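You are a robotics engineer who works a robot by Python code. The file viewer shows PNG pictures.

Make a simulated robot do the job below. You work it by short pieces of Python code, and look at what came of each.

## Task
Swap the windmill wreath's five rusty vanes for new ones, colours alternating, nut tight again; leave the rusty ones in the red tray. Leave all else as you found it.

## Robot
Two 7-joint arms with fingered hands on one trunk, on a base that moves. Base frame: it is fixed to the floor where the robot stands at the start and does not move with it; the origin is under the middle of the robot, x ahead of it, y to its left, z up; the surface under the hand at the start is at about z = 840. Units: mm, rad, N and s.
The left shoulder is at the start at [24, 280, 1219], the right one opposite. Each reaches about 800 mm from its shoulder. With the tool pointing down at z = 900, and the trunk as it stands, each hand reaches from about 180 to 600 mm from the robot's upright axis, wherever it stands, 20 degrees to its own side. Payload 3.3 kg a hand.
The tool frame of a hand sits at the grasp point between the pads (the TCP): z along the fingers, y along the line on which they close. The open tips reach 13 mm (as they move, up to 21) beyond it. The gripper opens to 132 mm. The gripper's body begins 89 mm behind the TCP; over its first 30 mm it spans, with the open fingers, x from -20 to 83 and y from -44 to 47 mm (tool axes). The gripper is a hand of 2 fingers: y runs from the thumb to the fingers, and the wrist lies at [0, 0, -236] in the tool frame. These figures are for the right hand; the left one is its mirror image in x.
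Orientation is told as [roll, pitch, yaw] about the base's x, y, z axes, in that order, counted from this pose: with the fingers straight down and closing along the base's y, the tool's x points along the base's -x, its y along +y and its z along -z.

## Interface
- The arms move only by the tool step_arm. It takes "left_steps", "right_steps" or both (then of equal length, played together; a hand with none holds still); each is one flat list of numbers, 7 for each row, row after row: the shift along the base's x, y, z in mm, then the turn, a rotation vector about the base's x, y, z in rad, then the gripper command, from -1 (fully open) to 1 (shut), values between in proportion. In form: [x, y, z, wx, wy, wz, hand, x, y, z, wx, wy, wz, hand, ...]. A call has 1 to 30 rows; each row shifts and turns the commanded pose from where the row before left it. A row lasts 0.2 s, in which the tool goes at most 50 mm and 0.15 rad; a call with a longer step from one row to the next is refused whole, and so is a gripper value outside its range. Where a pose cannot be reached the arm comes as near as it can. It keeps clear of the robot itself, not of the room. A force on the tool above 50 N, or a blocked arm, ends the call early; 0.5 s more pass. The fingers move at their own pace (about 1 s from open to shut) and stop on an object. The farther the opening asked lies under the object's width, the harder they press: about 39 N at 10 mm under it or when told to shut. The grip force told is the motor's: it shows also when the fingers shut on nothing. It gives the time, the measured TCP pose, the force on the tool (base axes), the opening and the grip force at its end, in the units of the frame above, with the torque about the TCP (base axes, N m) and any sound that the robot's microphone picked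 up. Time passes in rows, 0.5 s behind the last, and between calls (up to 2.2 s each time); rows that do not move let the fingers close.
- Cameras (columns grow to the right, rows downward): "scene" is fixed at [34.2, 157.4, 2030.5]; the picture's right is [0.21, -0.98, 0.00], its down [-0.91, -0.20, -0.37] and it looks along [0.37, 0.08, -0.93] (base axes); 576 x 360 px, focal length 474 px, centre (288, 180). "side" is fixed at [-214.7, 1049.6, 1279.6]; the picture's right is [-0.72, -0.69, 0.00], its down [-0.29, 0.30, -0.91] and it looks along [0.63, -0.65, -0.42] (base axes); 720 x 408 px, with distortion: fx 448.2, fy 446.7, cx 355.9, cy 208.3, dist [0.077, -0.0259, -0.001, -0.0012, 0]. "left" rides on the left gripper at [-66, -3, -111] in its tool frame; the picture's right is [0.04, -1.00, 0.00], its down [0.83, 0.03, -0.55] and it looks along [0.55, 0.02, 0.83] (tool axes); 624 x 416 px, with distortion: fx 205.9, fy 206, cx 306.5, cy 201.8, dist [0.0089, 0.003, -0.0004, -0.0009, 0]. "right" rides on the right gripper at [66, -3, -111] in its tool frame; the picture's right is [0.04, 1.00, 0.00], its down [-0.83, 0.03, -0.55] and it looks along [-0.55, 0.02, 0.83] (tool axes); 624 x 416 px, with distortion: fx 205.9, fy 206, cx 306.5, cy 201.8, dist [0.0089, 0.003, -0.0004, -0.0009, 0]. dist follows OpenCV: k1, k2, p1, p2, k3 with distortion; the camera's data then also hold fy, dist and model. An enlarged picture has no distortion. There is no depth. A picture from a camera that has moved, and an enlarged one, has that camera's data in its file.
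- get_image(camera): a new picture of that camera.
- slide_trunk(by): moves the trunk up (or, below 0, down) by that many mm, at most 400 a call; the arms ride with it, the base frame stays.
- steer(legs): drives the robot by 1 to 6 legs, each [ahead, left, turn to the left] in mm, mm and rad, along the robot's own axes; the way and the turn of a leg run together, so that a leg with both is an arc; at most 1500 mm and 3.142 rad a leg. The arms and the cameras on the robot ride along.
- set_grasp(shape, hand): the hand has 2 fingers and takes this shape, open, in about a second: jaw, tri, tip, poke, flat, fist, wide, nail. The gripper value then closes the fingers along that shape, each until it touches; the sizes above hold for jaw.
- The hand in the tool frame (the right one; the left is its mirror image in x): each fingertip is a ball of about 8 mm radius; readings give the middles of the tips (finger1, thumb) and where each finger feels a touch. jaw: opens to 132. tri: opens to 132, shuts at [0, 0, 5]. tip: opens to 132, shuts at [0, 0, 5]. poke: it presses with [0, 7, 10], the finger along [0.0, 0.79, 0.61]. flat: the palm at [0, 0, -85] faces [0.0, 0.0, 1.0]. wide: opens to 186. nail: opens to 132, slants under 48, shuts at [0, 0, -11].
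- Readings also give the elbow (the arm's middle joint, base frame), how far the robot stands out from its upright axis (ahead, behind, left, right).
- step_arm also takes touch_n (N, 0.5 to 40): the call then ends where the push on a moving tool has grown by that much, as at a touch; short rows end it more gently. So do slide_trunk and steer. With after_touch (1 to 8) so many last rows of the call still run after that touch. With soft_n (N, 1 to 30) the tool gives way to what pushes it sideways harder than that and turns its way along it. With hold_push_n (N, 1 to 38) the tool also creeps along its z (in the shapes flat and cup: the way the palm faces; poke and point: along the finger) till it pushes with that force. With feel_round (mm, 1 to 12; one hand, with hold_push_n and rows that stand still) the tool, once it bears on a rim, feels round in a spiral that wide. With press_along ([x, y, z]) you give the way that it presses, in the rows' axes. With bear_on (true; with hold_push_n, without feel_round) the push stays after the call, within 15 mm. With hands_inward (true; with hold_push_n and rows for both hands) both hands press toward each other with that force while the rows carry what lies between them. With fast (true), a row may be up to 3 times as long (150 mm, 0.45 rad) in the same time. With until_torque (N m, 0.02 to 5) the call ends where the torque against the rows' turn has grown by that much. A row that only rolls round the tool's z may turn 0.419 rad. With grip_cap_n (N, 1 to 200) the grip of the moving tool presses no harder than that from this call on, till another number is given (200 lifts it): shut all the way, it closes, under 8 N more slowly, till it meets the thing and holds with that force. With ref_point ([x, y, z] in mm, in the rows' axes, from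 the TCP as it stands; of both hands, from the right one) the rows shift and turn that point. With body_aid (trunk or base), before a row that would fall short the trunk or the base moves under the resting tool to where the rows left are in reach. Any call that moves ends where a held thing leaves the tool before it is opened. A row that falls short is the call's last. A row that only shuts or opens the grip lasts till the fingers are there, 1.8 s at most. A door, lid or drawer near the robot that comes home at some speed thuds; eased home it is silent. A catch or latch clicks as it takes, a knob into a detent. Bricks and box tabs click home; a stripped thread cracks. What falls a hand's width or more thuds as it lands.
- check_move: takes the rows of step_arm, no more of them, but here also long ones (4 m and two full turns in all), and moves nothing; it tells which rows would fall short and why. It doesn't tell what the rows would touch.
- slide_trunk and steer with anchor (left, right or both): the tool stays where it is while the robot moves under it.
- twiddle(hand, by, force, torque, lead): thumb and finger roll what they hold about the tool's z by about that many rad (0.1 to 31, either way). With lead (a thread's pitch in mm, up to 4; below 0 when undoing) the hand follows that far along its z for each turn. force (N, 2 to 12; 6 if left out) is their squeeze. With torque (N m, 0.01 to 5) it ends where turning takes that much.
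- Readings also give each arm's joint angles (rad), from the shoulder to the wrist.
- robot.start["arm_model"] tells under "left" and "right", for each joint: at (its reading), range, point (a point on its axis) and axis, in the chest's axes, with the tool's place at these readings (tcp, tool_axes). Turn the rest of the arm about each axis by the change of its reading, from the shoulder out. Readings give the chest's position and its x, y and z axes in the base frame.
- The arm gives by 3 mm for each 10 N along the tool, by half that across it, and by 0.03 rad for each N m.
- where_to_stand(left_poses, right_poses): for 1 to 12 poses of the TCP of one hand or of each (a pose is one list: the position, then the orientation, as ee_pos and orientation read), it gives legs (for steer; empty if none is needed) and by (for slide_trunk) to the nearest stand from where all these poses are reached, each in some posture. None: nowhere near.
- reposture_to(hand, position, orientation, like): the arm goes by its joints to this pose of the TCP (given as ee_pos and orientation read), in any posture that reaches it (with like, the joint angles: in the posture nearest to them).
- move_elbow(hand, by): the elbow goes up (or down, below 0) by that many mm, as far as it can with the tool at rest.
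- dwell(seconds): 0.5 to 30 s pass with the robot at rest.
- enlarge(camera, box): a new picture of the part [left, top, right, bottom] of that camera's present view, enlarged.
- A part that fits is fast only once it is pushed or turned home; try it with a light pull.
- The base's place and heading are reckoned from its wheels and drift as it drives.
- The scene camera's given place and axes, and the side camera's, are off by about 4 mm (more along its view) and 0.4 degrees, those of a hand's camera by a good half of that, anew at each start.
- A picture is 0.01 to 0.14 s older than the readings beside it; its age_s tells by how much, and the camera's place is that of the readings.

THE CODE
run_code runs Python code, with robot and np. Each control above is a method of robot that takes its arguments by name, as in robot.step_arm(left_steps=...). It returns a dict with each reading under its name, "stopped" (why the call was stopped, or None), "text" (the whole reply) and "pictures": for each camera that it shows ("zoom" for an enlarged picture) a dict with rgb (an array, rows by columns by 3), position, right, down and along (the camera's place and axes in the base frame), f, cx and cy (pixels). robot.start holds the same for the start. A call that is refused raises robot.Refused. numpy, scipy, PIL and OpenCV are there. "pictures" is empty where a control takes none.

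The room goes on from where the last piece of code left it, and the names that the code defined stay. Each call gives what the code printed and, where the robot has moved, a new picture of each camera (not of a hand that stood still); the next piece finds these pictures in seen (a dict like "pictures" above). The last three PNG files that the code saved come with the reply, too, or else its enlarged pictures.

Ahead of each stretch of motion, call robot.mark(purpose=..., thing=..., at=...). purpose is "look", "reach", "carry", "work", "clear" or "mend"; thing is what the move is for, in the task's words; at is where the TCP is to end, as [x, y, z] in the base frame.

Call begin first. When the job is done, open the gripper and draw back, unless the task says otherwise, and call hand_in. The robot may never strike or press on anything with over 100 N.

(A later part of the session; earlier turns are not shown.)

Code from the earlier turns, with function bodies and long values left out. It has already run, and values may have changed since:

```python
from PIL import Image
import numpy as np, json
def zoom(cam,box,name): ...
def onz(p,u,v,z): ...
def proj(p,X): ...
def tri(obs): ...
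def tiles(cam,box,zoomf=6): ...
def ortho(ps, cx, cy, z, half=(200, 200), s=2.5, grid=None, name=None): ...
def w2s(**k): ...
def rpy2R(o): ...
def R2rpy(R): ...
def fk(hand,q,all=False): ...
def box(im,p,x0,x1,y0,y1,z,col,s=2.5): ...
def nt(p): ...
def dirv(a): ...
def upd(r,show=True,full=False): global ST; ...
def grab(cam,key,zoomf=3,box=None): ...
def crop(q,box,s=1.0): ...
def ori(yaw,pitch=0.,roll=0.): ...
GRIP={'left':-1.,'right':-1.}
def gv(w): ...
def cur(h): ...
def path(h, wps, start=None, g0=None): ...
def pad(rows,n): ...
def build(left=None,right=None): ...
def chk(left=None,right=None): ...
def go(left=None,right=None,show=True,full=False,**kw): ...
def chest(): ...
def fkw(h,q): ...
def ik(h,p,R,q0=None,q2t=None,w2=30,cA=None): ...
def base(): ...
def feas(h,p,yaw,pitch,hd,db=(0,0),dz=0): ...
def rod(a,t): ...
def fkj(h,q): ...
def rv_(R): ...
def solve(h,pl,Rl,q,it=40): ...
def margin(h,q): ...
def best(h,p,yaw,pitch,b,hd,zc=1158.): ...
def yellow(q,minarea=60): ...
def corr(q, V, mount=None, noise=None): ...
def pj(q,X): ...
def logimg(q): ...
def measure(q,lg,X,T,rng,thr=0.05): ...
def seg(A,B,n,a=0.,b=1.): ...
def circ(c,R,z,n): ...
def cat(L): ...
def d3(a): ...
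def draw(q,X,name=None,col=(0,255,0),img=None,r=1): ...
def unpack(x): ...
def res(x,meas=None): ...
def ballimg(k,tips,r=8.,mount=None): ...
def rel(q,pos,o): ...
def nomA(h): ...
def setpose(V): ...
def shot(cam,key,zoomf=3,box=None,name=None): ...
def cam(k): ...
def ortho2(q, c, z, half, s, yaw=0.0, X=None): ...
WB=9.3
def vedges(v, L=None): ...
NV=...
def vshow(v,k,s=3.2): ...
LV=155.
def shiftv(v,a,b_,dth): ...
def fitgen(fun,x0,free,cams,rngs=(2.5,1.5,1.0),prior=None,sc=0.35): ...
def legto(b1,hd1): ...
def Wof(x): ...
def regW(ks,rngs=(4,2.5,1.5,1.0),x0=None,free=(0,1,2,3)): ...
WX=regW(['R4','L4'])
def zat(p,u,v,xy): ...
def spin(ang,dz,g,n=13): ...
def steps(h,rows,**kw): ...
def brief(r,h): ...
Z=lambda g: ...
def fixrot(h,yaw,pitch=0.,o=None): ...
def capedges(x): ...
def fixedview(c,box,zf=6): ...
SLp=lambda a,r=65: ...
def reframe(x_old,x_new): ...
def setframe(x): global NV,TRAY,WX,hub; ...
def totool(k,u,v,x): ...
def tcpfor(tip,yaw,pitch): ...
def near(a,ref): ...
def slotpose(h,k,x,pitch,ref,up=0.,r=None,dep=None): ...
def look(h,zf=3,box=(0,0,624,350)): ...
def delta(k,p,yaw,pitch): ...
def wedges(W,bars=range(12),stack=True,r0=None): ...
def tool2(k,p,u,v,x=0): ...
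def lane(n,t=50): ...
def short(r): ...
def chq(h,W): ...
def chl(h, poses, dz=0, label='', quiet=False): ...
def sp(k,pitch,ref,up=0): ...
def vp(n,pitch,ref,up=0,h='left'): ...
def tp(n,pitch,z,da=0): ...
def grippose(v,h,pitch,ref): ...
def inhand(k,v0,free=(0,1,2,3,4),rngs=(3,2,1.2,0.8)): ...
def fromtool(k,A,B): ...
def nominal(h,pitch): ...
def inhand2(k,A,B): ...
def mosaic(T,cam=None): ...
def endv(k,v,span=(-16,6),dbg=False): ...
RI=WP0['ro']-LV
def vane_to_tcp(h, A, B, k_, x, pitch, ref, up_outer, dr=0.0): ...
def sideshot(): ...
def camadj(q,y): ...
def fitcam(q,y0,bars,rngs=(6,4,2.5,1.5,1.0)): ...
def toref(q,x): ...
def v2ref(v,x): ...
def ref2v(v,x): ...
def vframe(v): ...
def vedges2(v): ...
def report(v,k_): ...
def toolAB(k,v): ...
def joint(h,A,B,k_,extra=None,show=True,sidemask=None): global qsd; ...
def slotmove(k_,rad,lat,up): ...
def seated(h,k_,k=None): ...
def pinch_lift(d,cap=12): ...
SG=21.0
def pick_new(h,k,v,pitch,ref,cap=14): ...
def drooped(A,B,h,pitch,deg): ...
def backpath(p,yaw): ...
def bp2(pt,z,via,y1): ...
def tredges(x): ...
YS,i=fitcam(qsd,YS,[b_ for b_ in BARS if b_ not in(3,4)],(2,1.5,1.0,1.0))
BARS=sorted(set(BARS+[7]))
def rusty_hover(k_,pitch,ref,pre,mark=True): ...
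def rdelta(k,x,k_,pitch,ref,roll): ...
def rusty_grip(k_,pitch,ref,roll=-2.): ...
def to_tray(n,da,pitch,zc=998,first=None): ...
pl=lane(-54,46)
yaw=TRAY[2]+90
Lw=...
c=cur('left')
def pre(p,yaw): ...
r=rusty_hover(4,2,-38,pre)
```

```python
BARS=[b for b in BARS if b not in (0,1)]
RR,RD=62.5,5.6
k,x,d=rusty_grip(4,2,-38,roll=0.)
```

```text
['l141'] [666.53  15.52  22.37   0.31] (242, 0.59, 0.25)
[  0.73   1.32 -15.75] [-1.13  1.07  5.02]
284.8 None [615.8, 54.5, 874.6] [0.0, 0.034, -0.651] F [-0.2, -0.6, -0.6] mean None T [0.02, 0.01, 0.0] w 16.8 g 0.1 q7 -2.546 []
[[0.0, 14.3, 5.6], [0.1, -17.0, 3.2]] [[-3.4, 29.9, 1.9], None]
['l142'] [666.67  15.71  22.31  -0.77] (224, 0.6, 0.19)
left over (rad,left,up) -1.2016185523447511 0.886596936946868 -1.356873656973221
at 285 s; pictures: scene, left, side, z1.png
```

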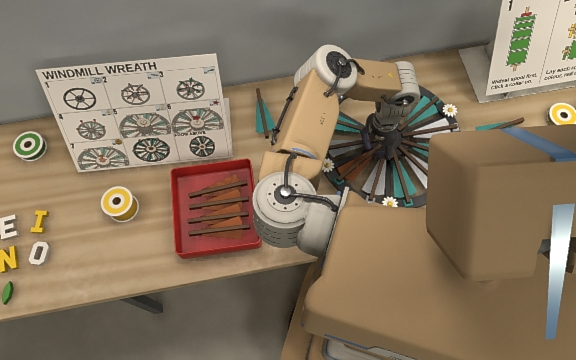

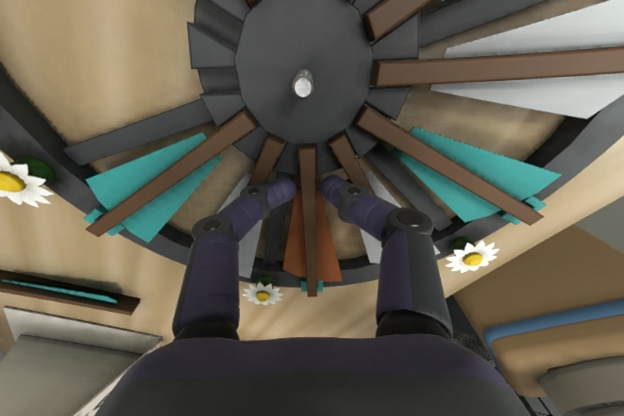

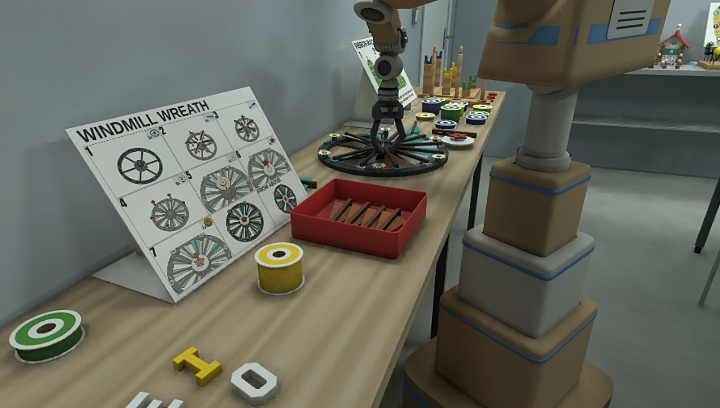

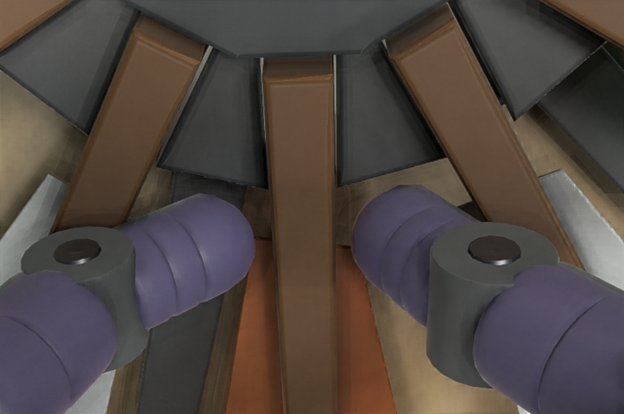

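```python
r=steps('left',[[d[0],d[1],-0.3,0,0,0,gv(12.5)],[0,0,d[2]+0.4,0,0,0,gv(12.5)],Z(1),Z(1),Z(1)],grip_cap_n=13); brief(r,'left'); print(r['left_fingertips'],r.get('left_touch'))
c=cur('left'); robot.mark(purpose='carry',thing='rusty vane',at=[c[0],c[1],c[2]+24])
r=steps('left',[[0,0,z,0,0,0,1] for z in(2,4,6,6,6)],touch_n=5); brief(r,'left'); print(r['left_fingertips'],r.get('left_touch'),r['left_joint angles'])
z=zoom('side',[312,108,460,182],'z1.png')
BARS=[b for b in BARS if b!=4]
```

```text
286.5 None [616.8, 52.2, 873.4] [0.0, 0.034, -0.651] F [0.5, 0.0, 1.6] mean [0.35, 0.14, 1.53] T [-0.05, -0.02, 0.0] w 10.7 g 8.3 q7 -2.548 []
[[0.2, 10.0, 3.8], [0.7, -12.1, 4.6]] [[0.0, 4.3, 3.6], [1.7, -7.3, 5.4]]
288.0 None [615.7, 52.1, 897.7] [0.0, 0.033, -0.652] F [0.2, -0.3, -0.4] mean None T [0.0, -0.08, -0.03] w 8.7 g 5.6 q7 -2.512 []
[[0.4, 11.1, 5.0], [0.7, -12.1, 4.6]] [[1.4, 4.7, 5.9], [1.2, -6.2, 5.2]] [1.47, 0.147, -2.046, 1.299, -1.098, 0.044, -2.512]
at 288 s; pictures: scene, left, side, z1.png
```

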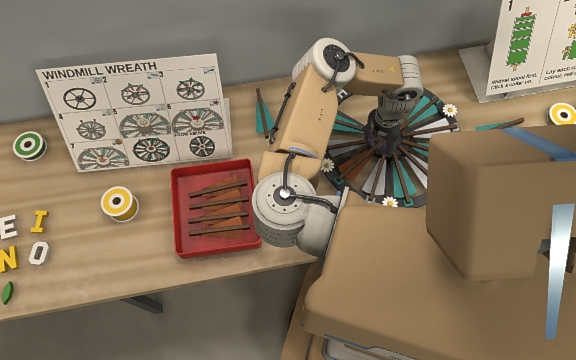

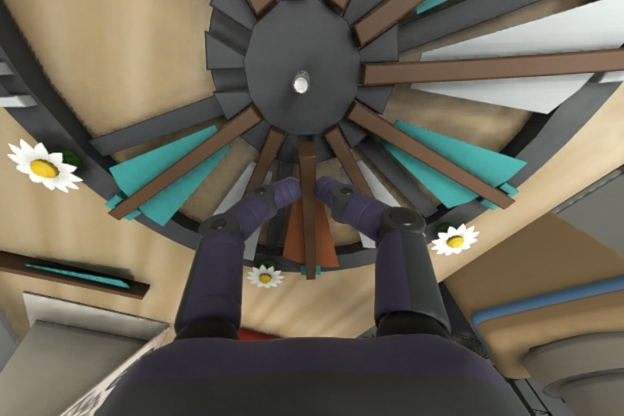

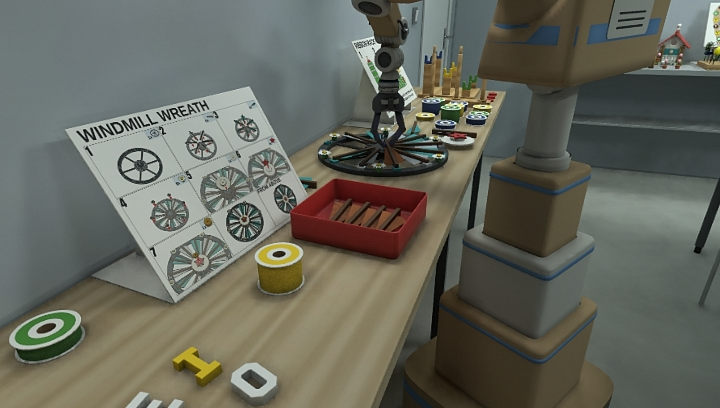

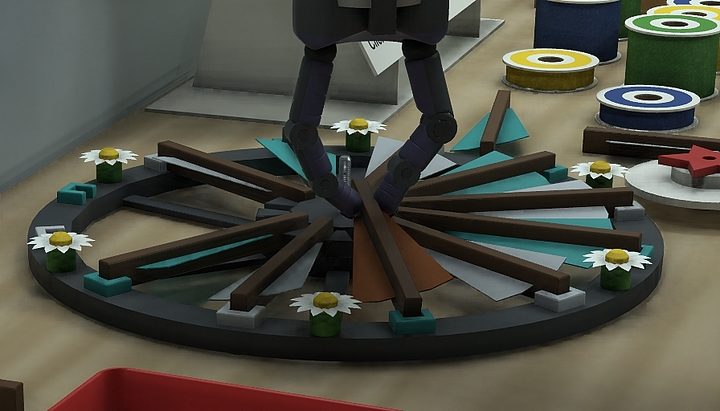

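```python
pl=lane(48,12); yaw=TRAY[2]+4
Lw=[dict(d=[-1,1,22],v=22),dict(d=[-6,6,98],v=33),dict(p=[580,115,1028],yaw=-28,v=32),dict(p=[470,340,1028],yaw=14,v=38),dict(p=[*(pl+[14,-26]),1015],yaw=yaw-1,v=38),dict(p=[*pl,995],yaw=yaw,v=22)]
if chq('left',Lw+[dict(p=[*lane(52,12),880])]):
    robot.mark(purpose='carry',thing='rusty vane',at=[*lane(52,12),884])
    r=go(left=Lw); print(r['left_fingertips'],r.get('left_touch'),r['left_joint angles']); z=zoom('side',[270,110,450,260],'z1.png')
```

```text
22 left hand would fall short: row 15, 16, 17, 18, 19 (row 15: joint 3, 5 at its end (1 is at the shoulder); short by 8.0 mm and 0.017 rad; another posture of the arm reaches the last pose; with body_aid the robot looks for a place f
at 288 s; pictures: scene, side
```

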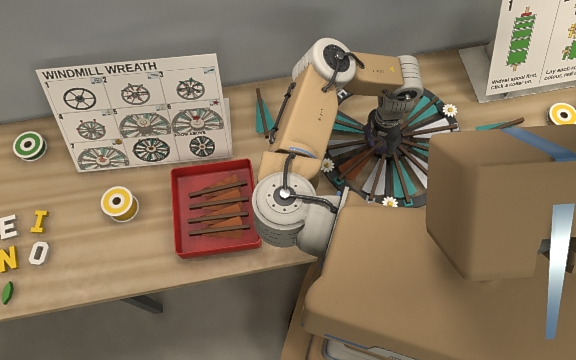

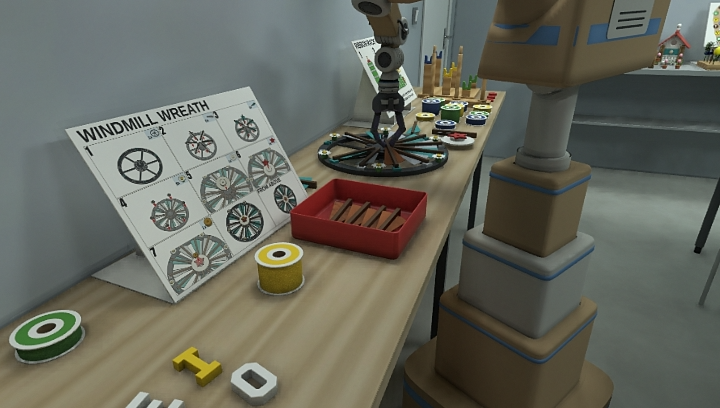

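```python
for zc,pt_,dy in((1022,12,4),(1022,12,14),(1010,12,4),(1010,14,14),(1000,12,14)):
    pl=lane(48,12); yaw=TRAY[2]+dy
    Lw=[dict(d=[-1,1,22],v=22),dict(d=[-6,6,zc-935],v=33,pitch=7),dict(p=[580,115,zc],yaw=-28,v=32,pitch=pt_),dict(p=[480,340,zc],yaw=yaw-10,v=38),dict(p=[*(pl+[14,-26]),zc-10],yaw=yaw-1,v=38),dict(p=[*pl,zc-28],yaw=yaw,v=22)]
    ok=chq('left',Lw+[dict(p=[*lane(52,12),880])])
    if ok: break
print(zc,pt_,dy,ok)
if ok:
    robot.mark(purpose='carry',thing='rusty vane',at=[*lane(52,12),884])
    r=go(left=Lw); print(r['left_fingertips'],r.get('left_touch'),r['left_joint angles']); z=zoom('side',[270,110,450,260],'z1.png')
```

```text
23 left hand would fall short: row 17, 18, 19, 20 (row 17: joint 3, 5 at its end (1 is at the shoulder); short by 13.0 mm and 0.017 rad; another posture of the arm reaches the last pose; with body_aid the robot looks for a place from
23 left hand would fall short: row 17, 18, 19, 20 (row 17: joint 3, 5 at its end (1 is at the shoulder); short by 17.0 mm and 0.017 rad; another posture of the arm reaches the last pose; with body_aid the robot looks for a place from
23 left hand would fall short: row 18, 20 (row 18: joint 3, 5 at its end (1 is at the shoulder); short by 31.0 mm and 0.052 rad; another posture of the arm reaches the last pose; with body_aid the robot looks for a place from which t
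23 left hand would fall short: row 18, 20 (row 18: joint 3, 5 at its end (1 is at the shoulder); short by 31.0 mm and 0.052 rad; another posture of the arm reaches the last pose; with body_aid the robot looks for a place from which t
22 left hand would fall short: row 17 (row 17: joint 3, 5 at its end (1 is at the shoulder); short by 29.0 mm and 0.035 rad; another posture of the arm reaches the last pose; with body_aid the robot looks for a place from which the r
1000 12 14 False
at 288 s; pictures: scene, side
```

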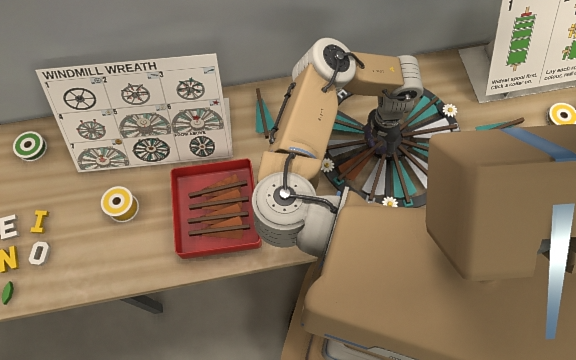

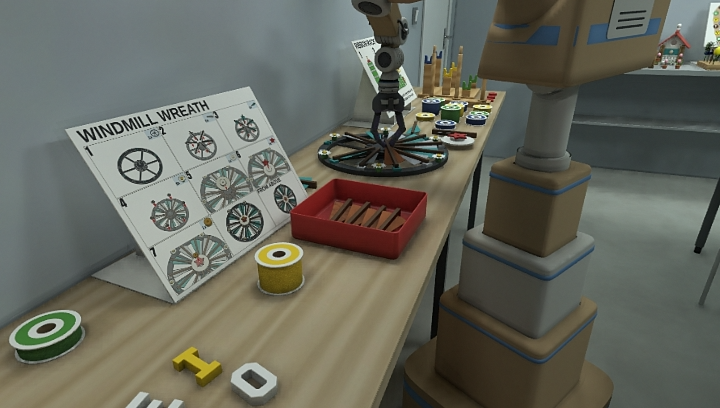

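```python
import io, contextlib
def quiet(f,*a,**k):
    with contextlib.redirect_stdout(io.StringIO()) as s: o=f(*a,**k)
    return o,s.getvalue()
def mk(zc,pt_,dy,n_,t_):
    pl=lane(n_,t_); yaw=TRAY[2]+dy
    return [dict(d=[-1,1,22],v=22),dict(d=[-6,6,zc-935],v=33,pitch=(2+pt_)/2),dict(p=[580,115,zc],yaw=-28,v=32,pitch=pt_),dict(p=[*(pl+[40,-80]),zc],yaw=yaw-10,v=38),dict(p=[*(pl+[8,-16]),zc-10],yaw=yaw-1,v=38),dict(p=[*pl,zc-28],yaw=yaw,v=22)],pl
for zc in(1020,1000):
  for pt_ in(12,0):
    for dy,n_,t_ in((0,48,-35),(-10,50,-45),(20,45,0),(45,35,35),(0,48,45),(90,-86,50)):
        Lw,pl=mk(zc,pt_,dy,n_,t_); ok,s=quiet(chq,'left',Lw+[dict(p=[*pl,880])]); print(zc,pt_,dy,n_,t_,ok,s[:110].strip() if not ok else '')
```

```text
1020 12 0 48 -35 False 22 left hand would fall short: row 17 (row 17: joint 3, 5 at its end (1 is at the shoulder); short by 14.0 mm
1020 12 -10 50 -45 True 
1020 12 20 45 0 False 23 left hand would fall short: row 17, 18 (row 17: joint 3, 5 at its end (1 is at the shoulder); short by 23.0
1020 12 45 35 35 False 26 left hand would fall short: row 18, 19, 20, 21, 23 (row 18: joint 3, 5 at its end (1 is at the shoulder); s
1020 12 0 48 45 False 24 left hand would fall short: row 17, 18, 19 (row 17: joint 3, 5 at its end (1 is at the shoulder); short by
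1020 12 90 -86 50 False 31 left hand would fall short: row 18, 19, 20, 21, 22, 23 (row 18: joint 4 at its end (1 is at the shoulder);
1020 0 0 48 -35 False 22 left hand would fall short: row 16, 17 (row 16: joint 5 at its end (1 is at the shoulder); short by 4.0 mm
1020 0 -10 50 -45 False 22 left hand would fall short: row 17 (row 17: joint 5 at its end (1 is at the shoulder); short by 30.0 mm and
1020 0 20 45 0 False 23 left hand would fall short: row 16, 17, 18, 20 (row 16: joint 3, 5 at its end (1 is at the shoulder); short
1020 0 45 35 35 False 26 left hand would fall short: row 18, 19, 20, 21, 22, 23 (row 18: joint 3, 5 at its end (1 is at the shoulder
1020 0 0 48 45 False 24 left hand would fall short: row 16, 17, 18, 19, 21 (row 16: joint 3, 5 at its end (1 is at the shoulder); s
1020 0 90 -86 50 False 31 left hand would fall short: row 15, 16, 17, 18, 19, 20, 21, 22, 23, 24, 25 (row 15: joint 3, 4 at its end (
1000 12 0 48 -35 True 
1000 12 -10 50 -45 True 
1000 12 20 45 0 False 22 left hand would fall short: row 16, 17 (row 16: joint 5 at its end (1 is at the shoulder); short by 4.0 mm
1000 12 45 35 35 True 
1000 12 0 48 45 False 23 left hand would fall short: row 17, 18 (row 17: joint 3, 5 at its end (1 is at the shoulder); short by 36.0
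1000 12 90 -86 50 False 30 left hand would fall short: row 19 (row 19: joint 4 at its end (1 is at the shoulder); short by 11.0 mm and
1000 0 0 48 -35 True 
1000 0 -10 50 -45 True 
1000 0 20 45 0 True 
1000 0 45 35 35 True 
1000 0 0 48 45 True 
1000 0 90 -86 50 False 30 left hand would fall short: row 15, 16, 17, 18, 19, 20, 21, 22, 23, 24 (row 15: joint 4 at its end (1 is at
at 288 s; pictures: scene, side
```

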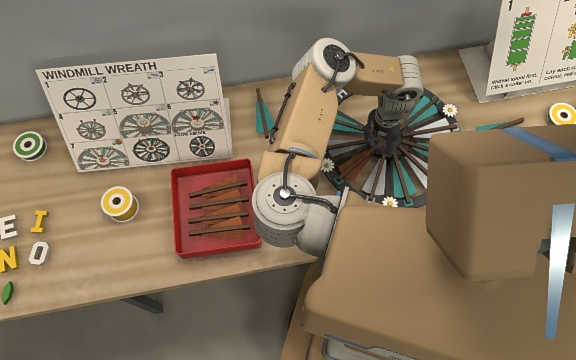

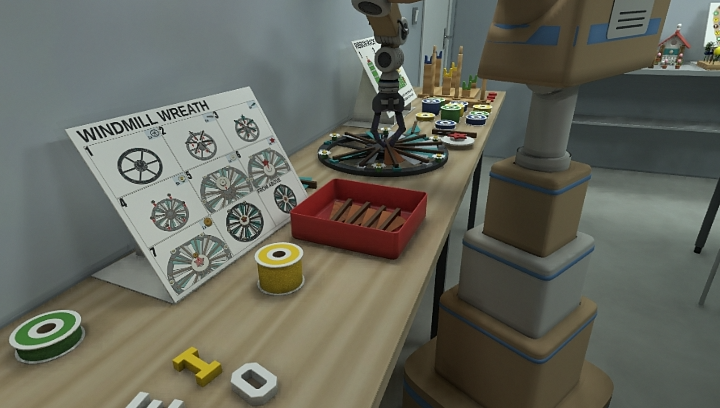

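```python
Lw,pl=mk(1020,12,-10,50,-45)
robot.mark(purpose='carry',thing='rusty vane',at=[*pl,884])
r=go(left=Lw); print(r['left_fingertips'],r.get('left_touch'),r['left_joint angles']); z=zoom('side',[270,110,450,260],'z1.png')
```

```text
t 292.8 stopped: None
  left [436.9, 401.1, 992.0] [0.0, 0.214, 0.168] F [0.5, 0.2, -0.4] T [0.0, -0.01, 0.01] w 9.3 g 5.9
  right [448.8, -414.9, 1119.8] [0.001, 0.001, 0.845] F [-0.2, -0.7, -0.6] T [-0.02, -0.01, 0.01] w 132.0 g 0.1
[[-0.2, 9.9, 4.5], [0.7, -12.1, 4.6]] [[0.9, 6.3, 7.0], [0.8, -5.6, 5.0]] [2.178, 1.484, -2.447, 2.04, -1.452, 0.072, -2.353]
at 293 s; pictures: scene, left, side, z1.png
```

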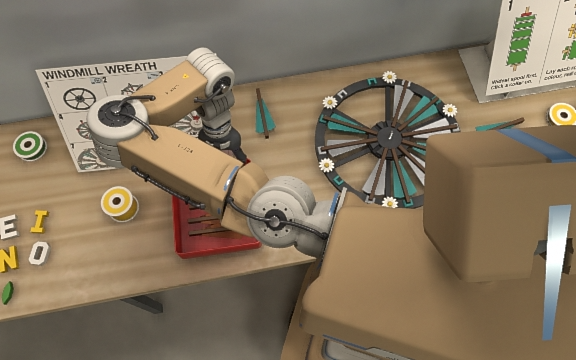

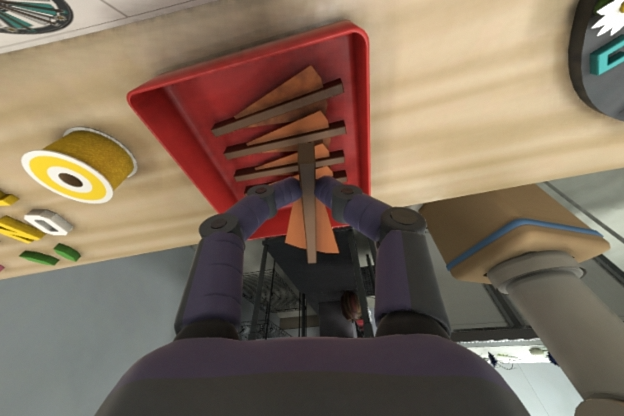

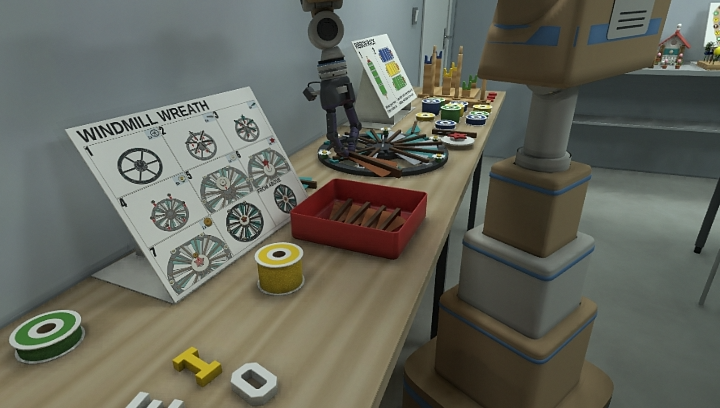

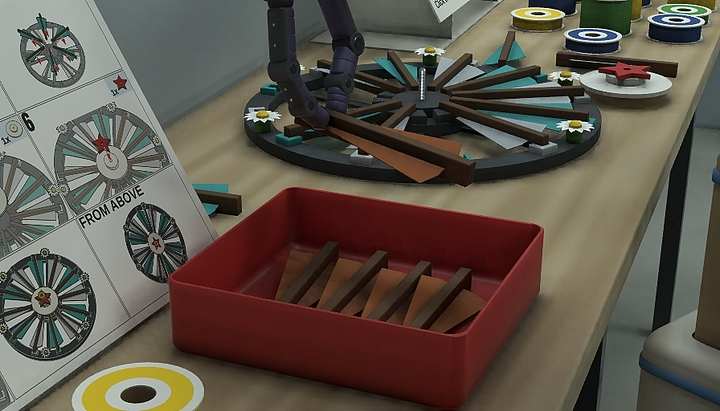

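```python
pl=lane(50,-36); Lw=[dict(p=[*lane(50,-40),925],v=34),dict(p=[*pl,897],v=15,pitch=10),dict(p=[*pl,885],v=7)]
if chq('left',Lw):
    r=go(left=Lw); print(r['left_fingertips'],r.get('left_touch'),r['left_joint angles']); z=zoom('side',[280,150,440,270],'z1.png')
```

```text
6 every row is in reach
t 294.4 stopped: None
  left [429.5, 408.2, 884.5] [0.001, 0.175, 0.174] F [0.1, -0.1, 1.4] T [0.0, 0.02, 0.02] w 9.3 g 5.9
  right [448.7, -414.8, 1119.7] [0.003, 0.001, 0.845] F [1.0, 0.7, 0.7] T [-0.01, 0.0, 0.0] w 132.0 g 0.1
[[-0.2, 9.9, 4.5], [0.7, -12.1, 4.6]] [[0.9, 5.4, 5.7], [-0.2, -5.9, 3.1]] [1.438, 1.4, -2.152, 1.85, -1.018, -0.098, -2.466]
at 294 s; pictures: scene, left, side, z1.png
```

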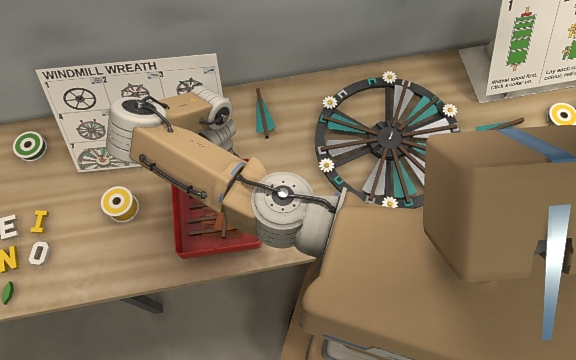

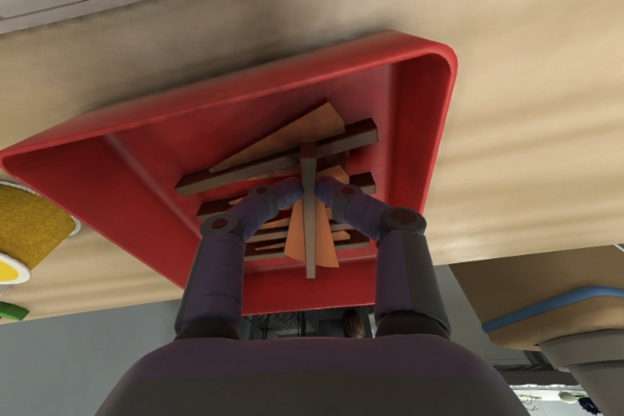

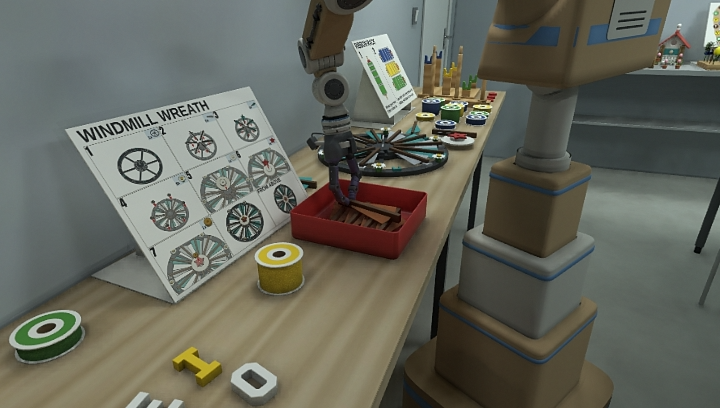

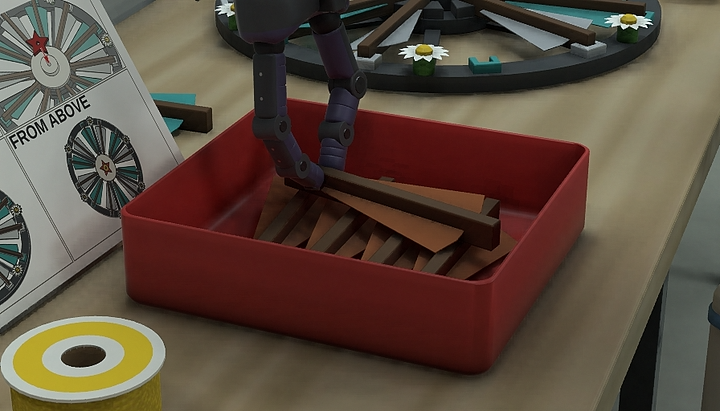

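```python
PT=-4
pg,yw=grippose(NV['T1'],'left',PT,23); print(pg,yw)
Lw=[dict(d=[0,0,-1],g=gv(18),gnow=True),dict(d=[0,0,18],v=18),dict(d=[8,-14,40],v=26),dict(p=[500,325,955],yaw=16,pitch=4,g=gv(22),v=45),dict(p=pg+[-45,-22,70],yaw=yw,pitch=PT,v=45),dict(p=pg+[-3,-1,32],v=32),dict(p=pg+[0,0,22],v=12)]
ok=chq('left',Lw+[dict(p=pg)])
p4,y4=slotpose('left',4,WX,PT,-38,r=RI+SG)
chl('left',[[*(pg+[0,0,60]),yw,PT],[*pg,yw,PT],[*(pg+[0,0,100]),yw,PT],[*(p4+[0,0,80]),y4,PT],[*p4,y4,PT]])
if ok:
    c=cur('left'); robot.mark(purpose='clear',thing='rusty vane',at=[c[0]+8,c[1]-14,c[2]+57])
    r=go(left=Lw[:3],show=False)
    robot.mark(purpose='reach',thing='new teal vane',at=list(pg))
    r=go(left=Lw[3:]); print(r['left_fingertips'],r['left_joint angles'],r['left_elbow'])
    k=look('left'); v,i=fitgen(vedges,NV['T1'],(0,1,2),[cam(k)],(5,3,2,1.2,0.8),prior=[6,6,4]); print(v,i)
    q=cam(k); o=crop(q,[700,300,1150,950],1.3); draw(o,vedges(v)[0],'t.png')
```

```text
[732.93 395.   858.49] 23.072960663280924
16 left hand would fall short: row 16 (row 16: joint 3 at its end (1 is at the shoulder); short by 11.0 mm and 0.0 rad; another posture of the arm reaches the last pose; with body_aid the robot looks for a place from which the rows a
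 0 5 row 2 (row 2: joint 3 at its end (1 is at the shoulder); short by 11.0 mm and 0.0 rad; another posture of the arm reaches the last pose; with body_aid the robot looks for
at 294 s; pictures: scene, side
```

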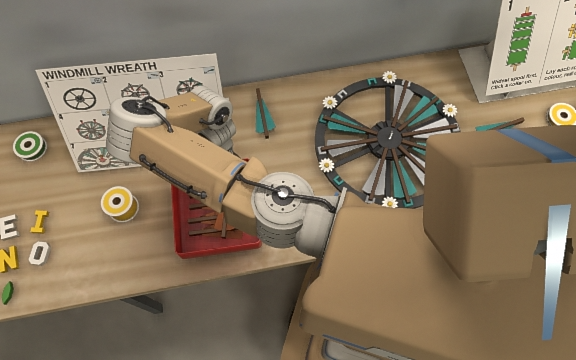

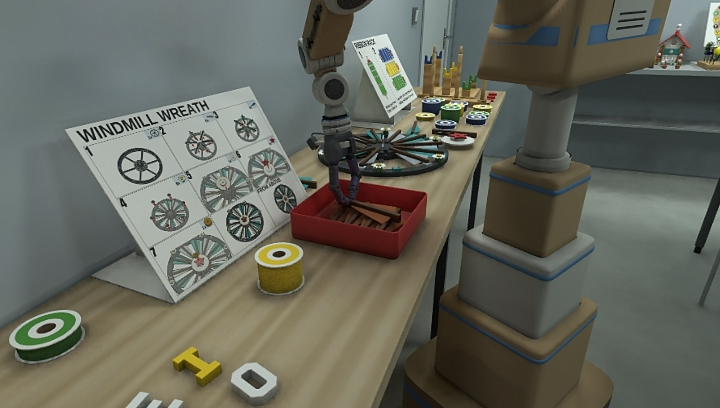

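```python
for PT in(-4,-8,-11):
  for dz in(0,-25,-50):
    pg,yw=grippose(NV['T1'],'left',PT,23); p4,y4=slotpose('left',4,WX,PT,-38,r=RI+SG)
    chl('left',[[500,325,955,16,4],[*(pg+[0,0,60]),yw,PT],[*(pg+[3,3,-4]),yw,PT],[*(pg+[0,0,100]),yw,PT],[*(p4+[0,0,80]),y4,PT],[*p4,y4,PT]],dz=dz,label=str(PT))
z=zoom('scene',[190,40,330,150],'z1.png')
```

```text
-4 0 6 row 3 (row 3: joint 3 at its end (1 is at the shoulder); short by 22.0 mm and 0.0 rad; another posture of the arm reaches the last pose; with body_aid the robot looks for
-4 -25 7 row is in reach
-4 -50 7 row is in reach
-8 0 6 row is in reach
-8 -25 7 row is in reach
-8 -50 7 row is in reach
-11 0 6 row is in reach
-11 -25 7 row is in reach
-11 -50 7 row is in reach
at 294 s; pictures: scene, side, z1.png
```

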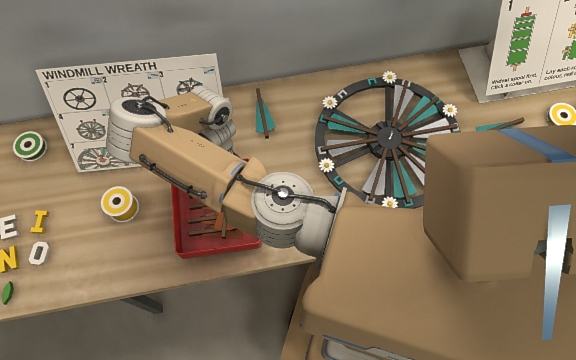

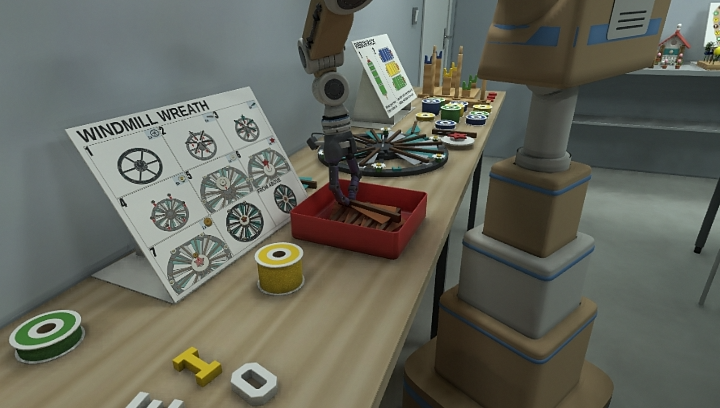

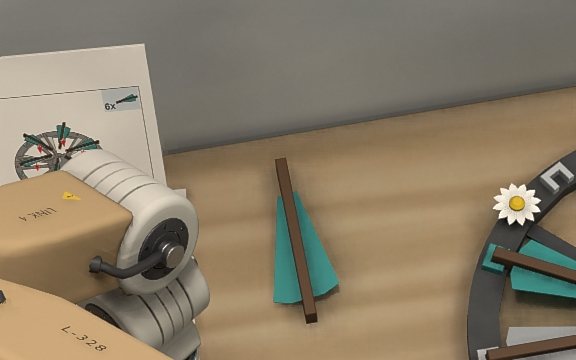

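```python
PT=9
pg,yw=grippose(NV['T1'],'right',PT,203); print(pg,yw)
Lw=[dict(d=[0,0,-1],g=gv(18),gnow=True),dict(d=[0,0,18],v=18),dict(d=[8,-14,40],v=26),dict(p=[500,295,955],yaw=60,pitch=9,g=gv(22),v=45,w=.148),dict(p=[610,290,955],yaw=150,v=45,w=.148),dict(p=pg+[-25,-18,55],yaw=yw-6,pitch=PT,v=45,w=.148),dict(p=pg+[-2,-1,30],yaw=yw,v=32),dict(p=pg+[0,0,22],v=12)]
ok=chq('left',Lw+[dict(p=pg+[2,2,-3])])
p4,y4=slotpose('right',4,WX,PT,142,r=RI+SG)
ok2=chl('left',[[500,295,955,60,9],[*(pg+[0,0,60]),yw,PT],[*pg,yw,PT],[*(pg+[0,0,90]),yw,PT],[*(p4+[0,0,80]),y4,PT],[*p4,y4,PT]])
if ok and ok2:
    c=cur('left'); robot.mark(purpose='clear',thing='rusty vane',at=[c[0]+8,c[1]-14,c[2]+57])
    r=go(left=Lw[:3],show=False)
    robot.mark(purpose='reach',thing='new teal vane',at=list(pg))
    r=go(left=Lw[3:6]); print(r['left_fingertips'],r['left_joint angles'],r['left_elbow'])
    k=look('left'); v,i=fitgen(vedges,NV['T1'],(0,1,2),[cam(k)],(5,3,2,1.2,0.8),prior=[6,6,4]); print(v,i)
    q=cam(k); o=crop(q,[600,0,1300,750],1.0); draw(o,vedges(v)[0],'t.png')
    z=zoom('side',[230,30,400,210],'z1.png')
```

```text
[732.53 394.83 858.44] 203.07296066328095
31 every row is in reach
 0 7 row is in reach
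t 300.9 stopped: None
  left [706.8, 375.8, 911.9] [-0.003, 0.158, -2.838] F [-0.3, 0.5, 0.1] T [-0.03, -0.03, -0.02] w 22.3 g 0.1
  right [448.6, -415.4, 1119.7] [0.001, 0.001, 0.845] F [-0.3, -1.0, 0.8] T [-0.03, 0.01, 0.0] w 132.0 g 0.1
[[0.0, 19.5, 6.2], [-0.2, -19.2, 3.7]] [1.344, 0.85, -1.747, 1.059, -1.061, -0.061, 0.627] [475.3, 394.8, 1291.4]
[751.34 405.24 202.98 860.5    0.  ] (57, 0.98, 0.25)
at 301 s; pictures: scene, left, side, t.png, z1.png
```

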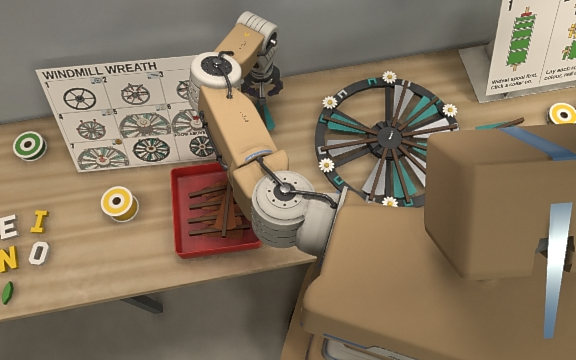

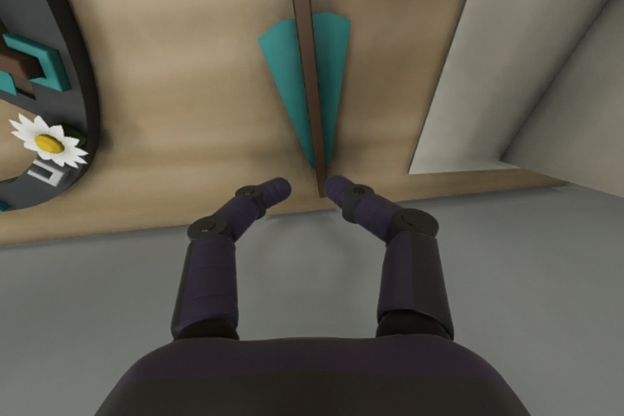

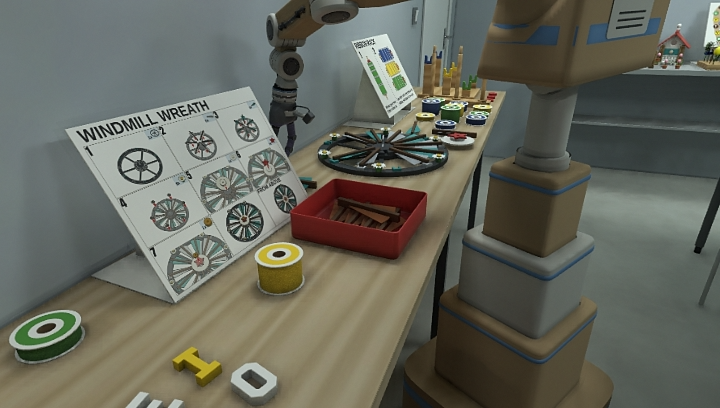

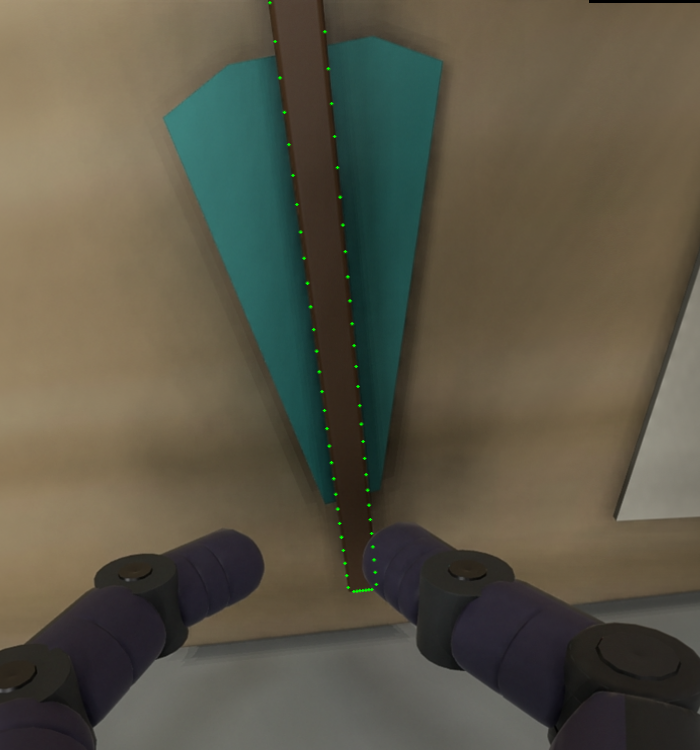

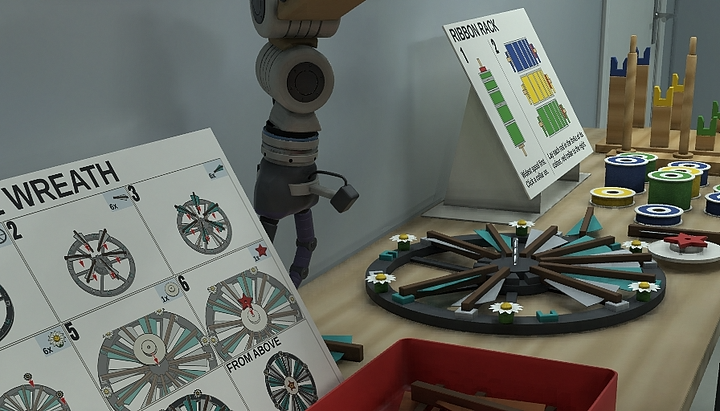

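```python
pg,yw=grippose(v,'right',PT,203)
r=go(left=[dict(p=pg+[-1,-0.5,26],yaw=yw,v=34),dict(p=pg+[0,0,14],v=13)]); print(r['left_fingertips'],r['left_joint angles'])
k=look('left'); v,i=fitgen(vedges,v,(0,1,2),[cam(k)],(3,2,1.2,0.8),prior=[6,6,4]); print(v,i)
v_,i=fitgen(vedges,v,(0,1,2,3),[cam(k)],(2,1.2,0.8),prior=[6,6,4,3]); print(v_,i)
q=cam(k); o=crop(q,[600,0,1300,750],1.0); draw(o,vedges(v)[0],'t.png')
pg,yw=grippose(v,'right',PT,203); print(delta(k,pg,yw,PT))
```

```text
t 302.9 stopped: None
  left [730.5, 398.5, 871.8] [-0.003, 0.158, -2.748] F [0.2, 0.4, 0.6] T [-0.01, -0.02, 0.02] w 22.3 g 0.0
  right [448.7, -415.3, 1119.7] [0.003, 0.001, 0.845] F [0.4, -0.4, 0.0] T [0.01, -0.01, 0.02] w 132.0 g 0.2
[[0.0, 19.5, 6.2], [-0.2, -19.2, 3.7]] [1.271, 0.632, -1.874, 0.572, -0.949, 0.168, 0.565]
[751.67 405.67 202.81 860.5    0.  ] (49, 1.0, 0.21)
[747.89 404.2  202.78 864.97   0.  ] (49, 1.0, 0.07)
(array([ -0.13,  -0.81, -15.17]), array([-0., -0.,  0.]))
at 303 s; pictures: scene, left, side, t.png
```

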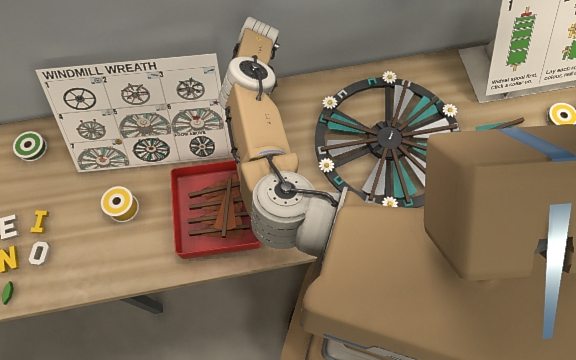

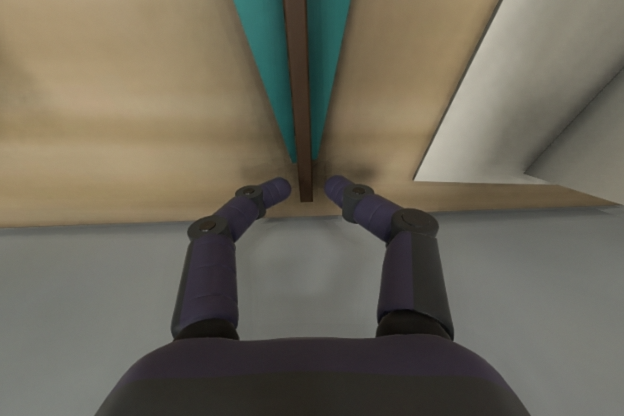

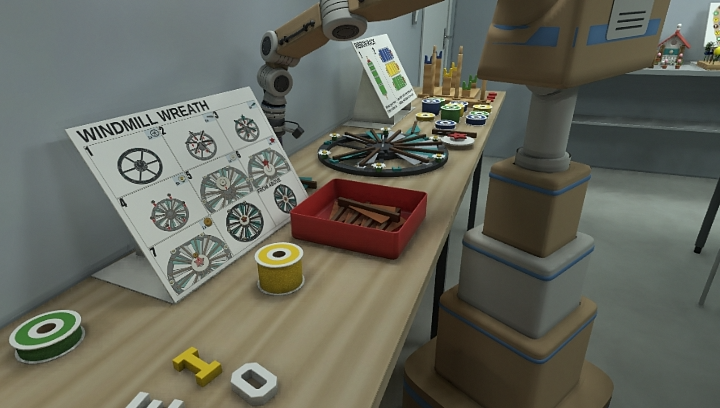

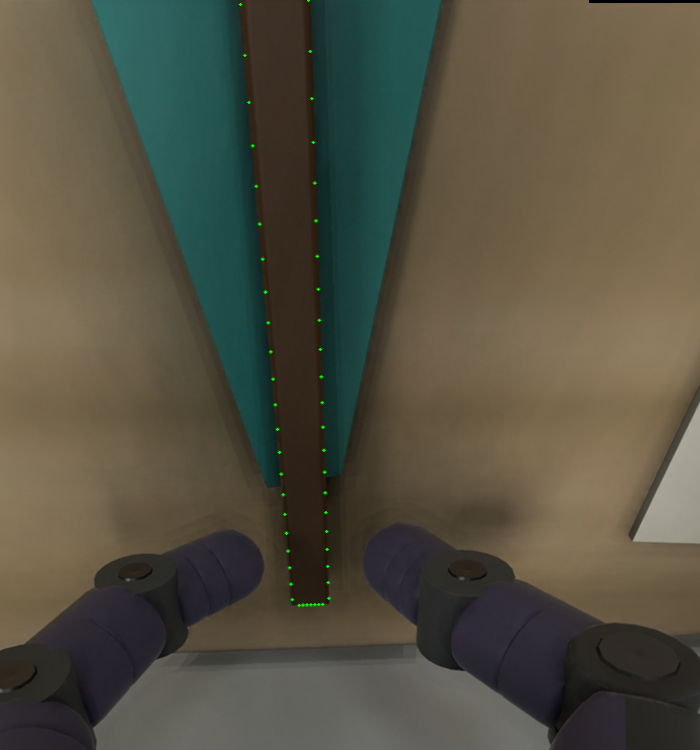

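```python
d,rv=delta(k,pg,yw,PT); g=GRIP['left']; d[2]+=0.6
r=steps('left',[[d[0]*.8,d[1]*.8,d[2]*0.3,*rv,g],[d[0]*.2,d[1]*.2,d[2]*0.4,0,0,0,g],[0,0,d[2]*0.3,0,0,0,g],Z(g),Z(1),Z(1),Z(1),Z(1)],grip_cap_n=14); brief(r,'left'); print(r['left_fingertips'],r.get('left_touch'),r['left_joint angles'])
p4,y4=slotpose('right',4,WX,PT,142,r=RI+SG)
if r['left_grip_force']>11:
    robot.mark(purpose='carry',thing='new teal vane',at=list(p4+[0,0,6]))
    r=steps('left',[[0,0,4,0,0,0,1],[-1,-1,12,0,0,0,1],[-3,-3,22,0,0,0,1],[-6,-8,28,0,0,0,1]]); brief(r,'left'); print(r['left_fingertips'],r.get('left_touch'),r['left_joint angles'])
z=zoom('side',[230,60,400,210],'z1.png')
```

```text
305.6 None [732.9, 397.5, 858.8] [-0.003, 0.156, -2.75] F [0.0, -0.8, 0.0] mean [-0.06, 0.11, 0.12] T [0.01, 0.0, 0.01] w 6.5 g 14.0 q7 0.553 []
[[-0.4, 9.0, 5.6], [0.1, -11.5, 4.0]] [[-0.6, 4.5, 5.2], [0.5, -6.2, 3.6]] [1.227, 0.543, -1.936, 0.408, -0.908, 0.267, 0.553]
307.5 None [722.9, 384.1, 925.9] [-0.003, 0.158, -2.75] F [-0.4, -0.4, 0.4] mean None T [-0.02, -0.04, -0.01] w 6.5 g 14.3 q7 0.656 []
[[-0.4, 9.0, 5.6], [0.1, -11.5, 4.0]] [[0.1, 3.6, 5.3], [-0.6, -6.3, 4.3]] [1.381, 0.796, -1.749, 0.932, -1.108, -0.023, 0.656]
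at 308 s; pictures: scene, left, side, z1.png
```

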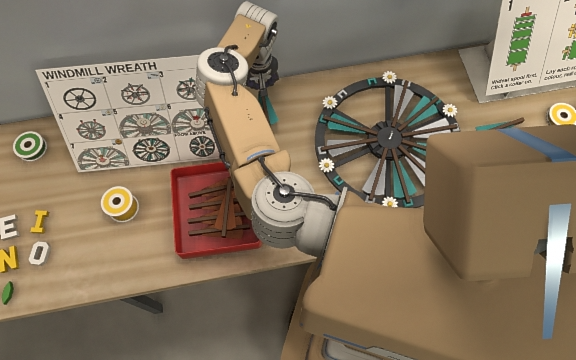

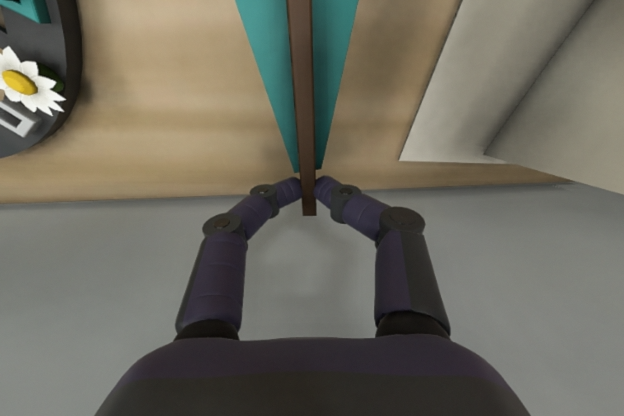

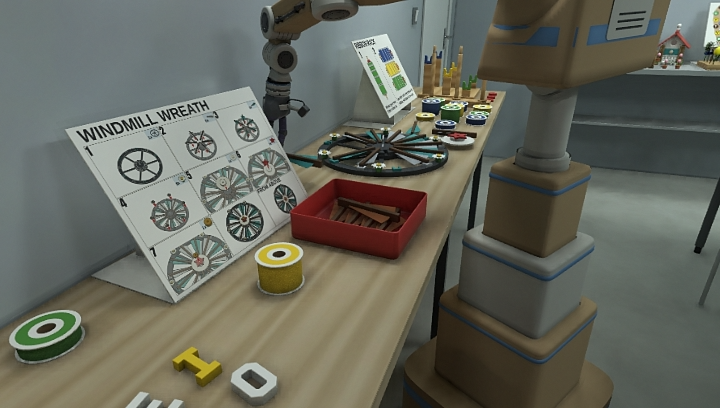

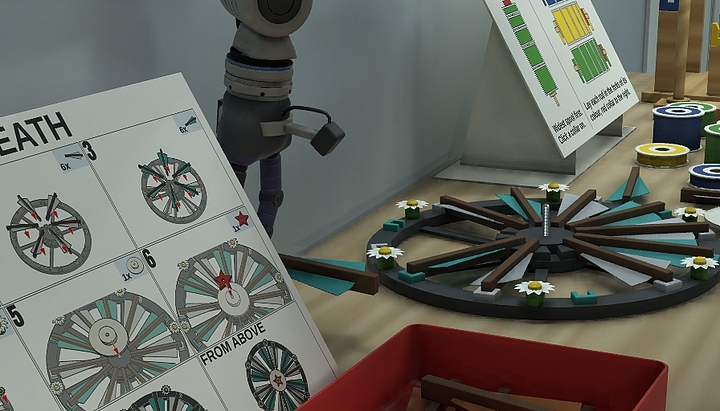

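```python
def vedges3(v):
    o,e,l,n=vframe(v); o2=o+LV*e
    return cat([vedges(v),seg(o2-18*n-3*l,o2-18*n+3*l,8)]+[seg(o2-3*n+s*WB/2*l,o2-15*n+s*WB/2*l,6) for s in(1,-1)])
def joint2(h,A,B,k_,fun=vedges3):
    k=look(h); x=regW([k],(3,2,1.2,1)); qh=toref(cam(k),x); qsr=camadj(sideshot(),YS)
    v=fromtool(k,A,B); v,i=fitgen(vedges,v,(0,1,2),[cam(k)],(3,2),prior=[3,3,3])
    vj,i=fitgen(fun,v2ref(v,x),range(5),[qh,qsr],(4,2.5,1.6,1.1,0.8),prior=[5,5,5,3,5]); print(vj,i); rep=report(vj,k_); A,B=toolAB(k,ref2v(vj,x)); print('in hand',A,B)
    ims=[]
    for q in(qsr,qh):
        X=fun(vj)[0]; u=np.clip(pj(q,X)[0],0,None); c=(u.min(0)+u.max(0))/2; hw=np.maximum((u.max(0)-u.min(0))/2+45,[130,80]); l,t=np.maximum((c-hw).astype(int),0); r_,b_=(c+hw).astype(int)
        s=760/(b_-t) if q is qh else min(760/(b_-t),3.4); o=crop(q,[l,t,r_,b_],s); im=draw(o,X[::2]); ims.append(np.pad(im,((0,max(0,762-im.shape[0])),(0,0),(0,0)))[:762])
    Image.fromarray(np.hstack(ims)).save('j.png')
    return k,x,vj,rep,A,B
A,B=nominal('right',PT); A,B=drooped(A,B,'right',PT,4.5); print(A,B,ori(0,PT)@(B-A))
ph,yh=vane_to_tcp('right',A,B,4,WX,PT,142,19,dr=-1.3); print(ph,yh)
Lw=[dict(p=[700,310,948],yaw=192,v=28),dict(p=[*(ph[:2]+[12,40]),945],yaw=yh+6,v=34),dict(p=ph+[1,4,14],yaw=yh,v=24),dict(p=ph,v=9)]
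if chq('left',Lw):
    r=go(left=Lw); print(r['left_fingertips'],r.get('left_touch'),r['left_joint angles'])
    k,x,vj,rep,A,B=joint2('left',A,B,4)
```

```text
[21.48  0.   -0.33] [-133.04    0.    -12.49] [154.52   0.   -12.16]
[620.12  50.14 902.54] 142.304
14 every row is in reach
t 311.3 stopped: None
  left [621.0, 51.1, 901.4] [-0.002, 0.159, 2.485] F [0.0, 0.5, -0.1] T [0.03, 0.04, -0.05] w 4.7 g 14.2
  right [449.7, -417.0, 1119.5] [0.003, 0.001, 0.845] F [0.3, -0.2, -0.6] T [-0.01, -0.03, 0.0] w 132.0 g 0.0
[[0.6, 7.0, 3.7], [0.4, -9.9, 2.8]] [[0.3, 4.2, 4.0], [0.2, -5.5, 3.9]] [1.314, 0.363, -1.745, 1.536, -1.155, -0.326, 0.565]
['l145'] [666.22  15.49  22.19  -1.07] (377, 0.77, 0.22)
[633.54  41.5  146.87 909.61  -7.05] (101, 0.63, 0.3)
inner (radial,left,up) [ 3.46 -1.8  34.62]  outer [ 1.8  10.45 15.61]
in hand [17.7  -2.53 -5.18] [-136.73    9.45  -10.73]
at 311 s; pictures: scene, left, side, j.png
```

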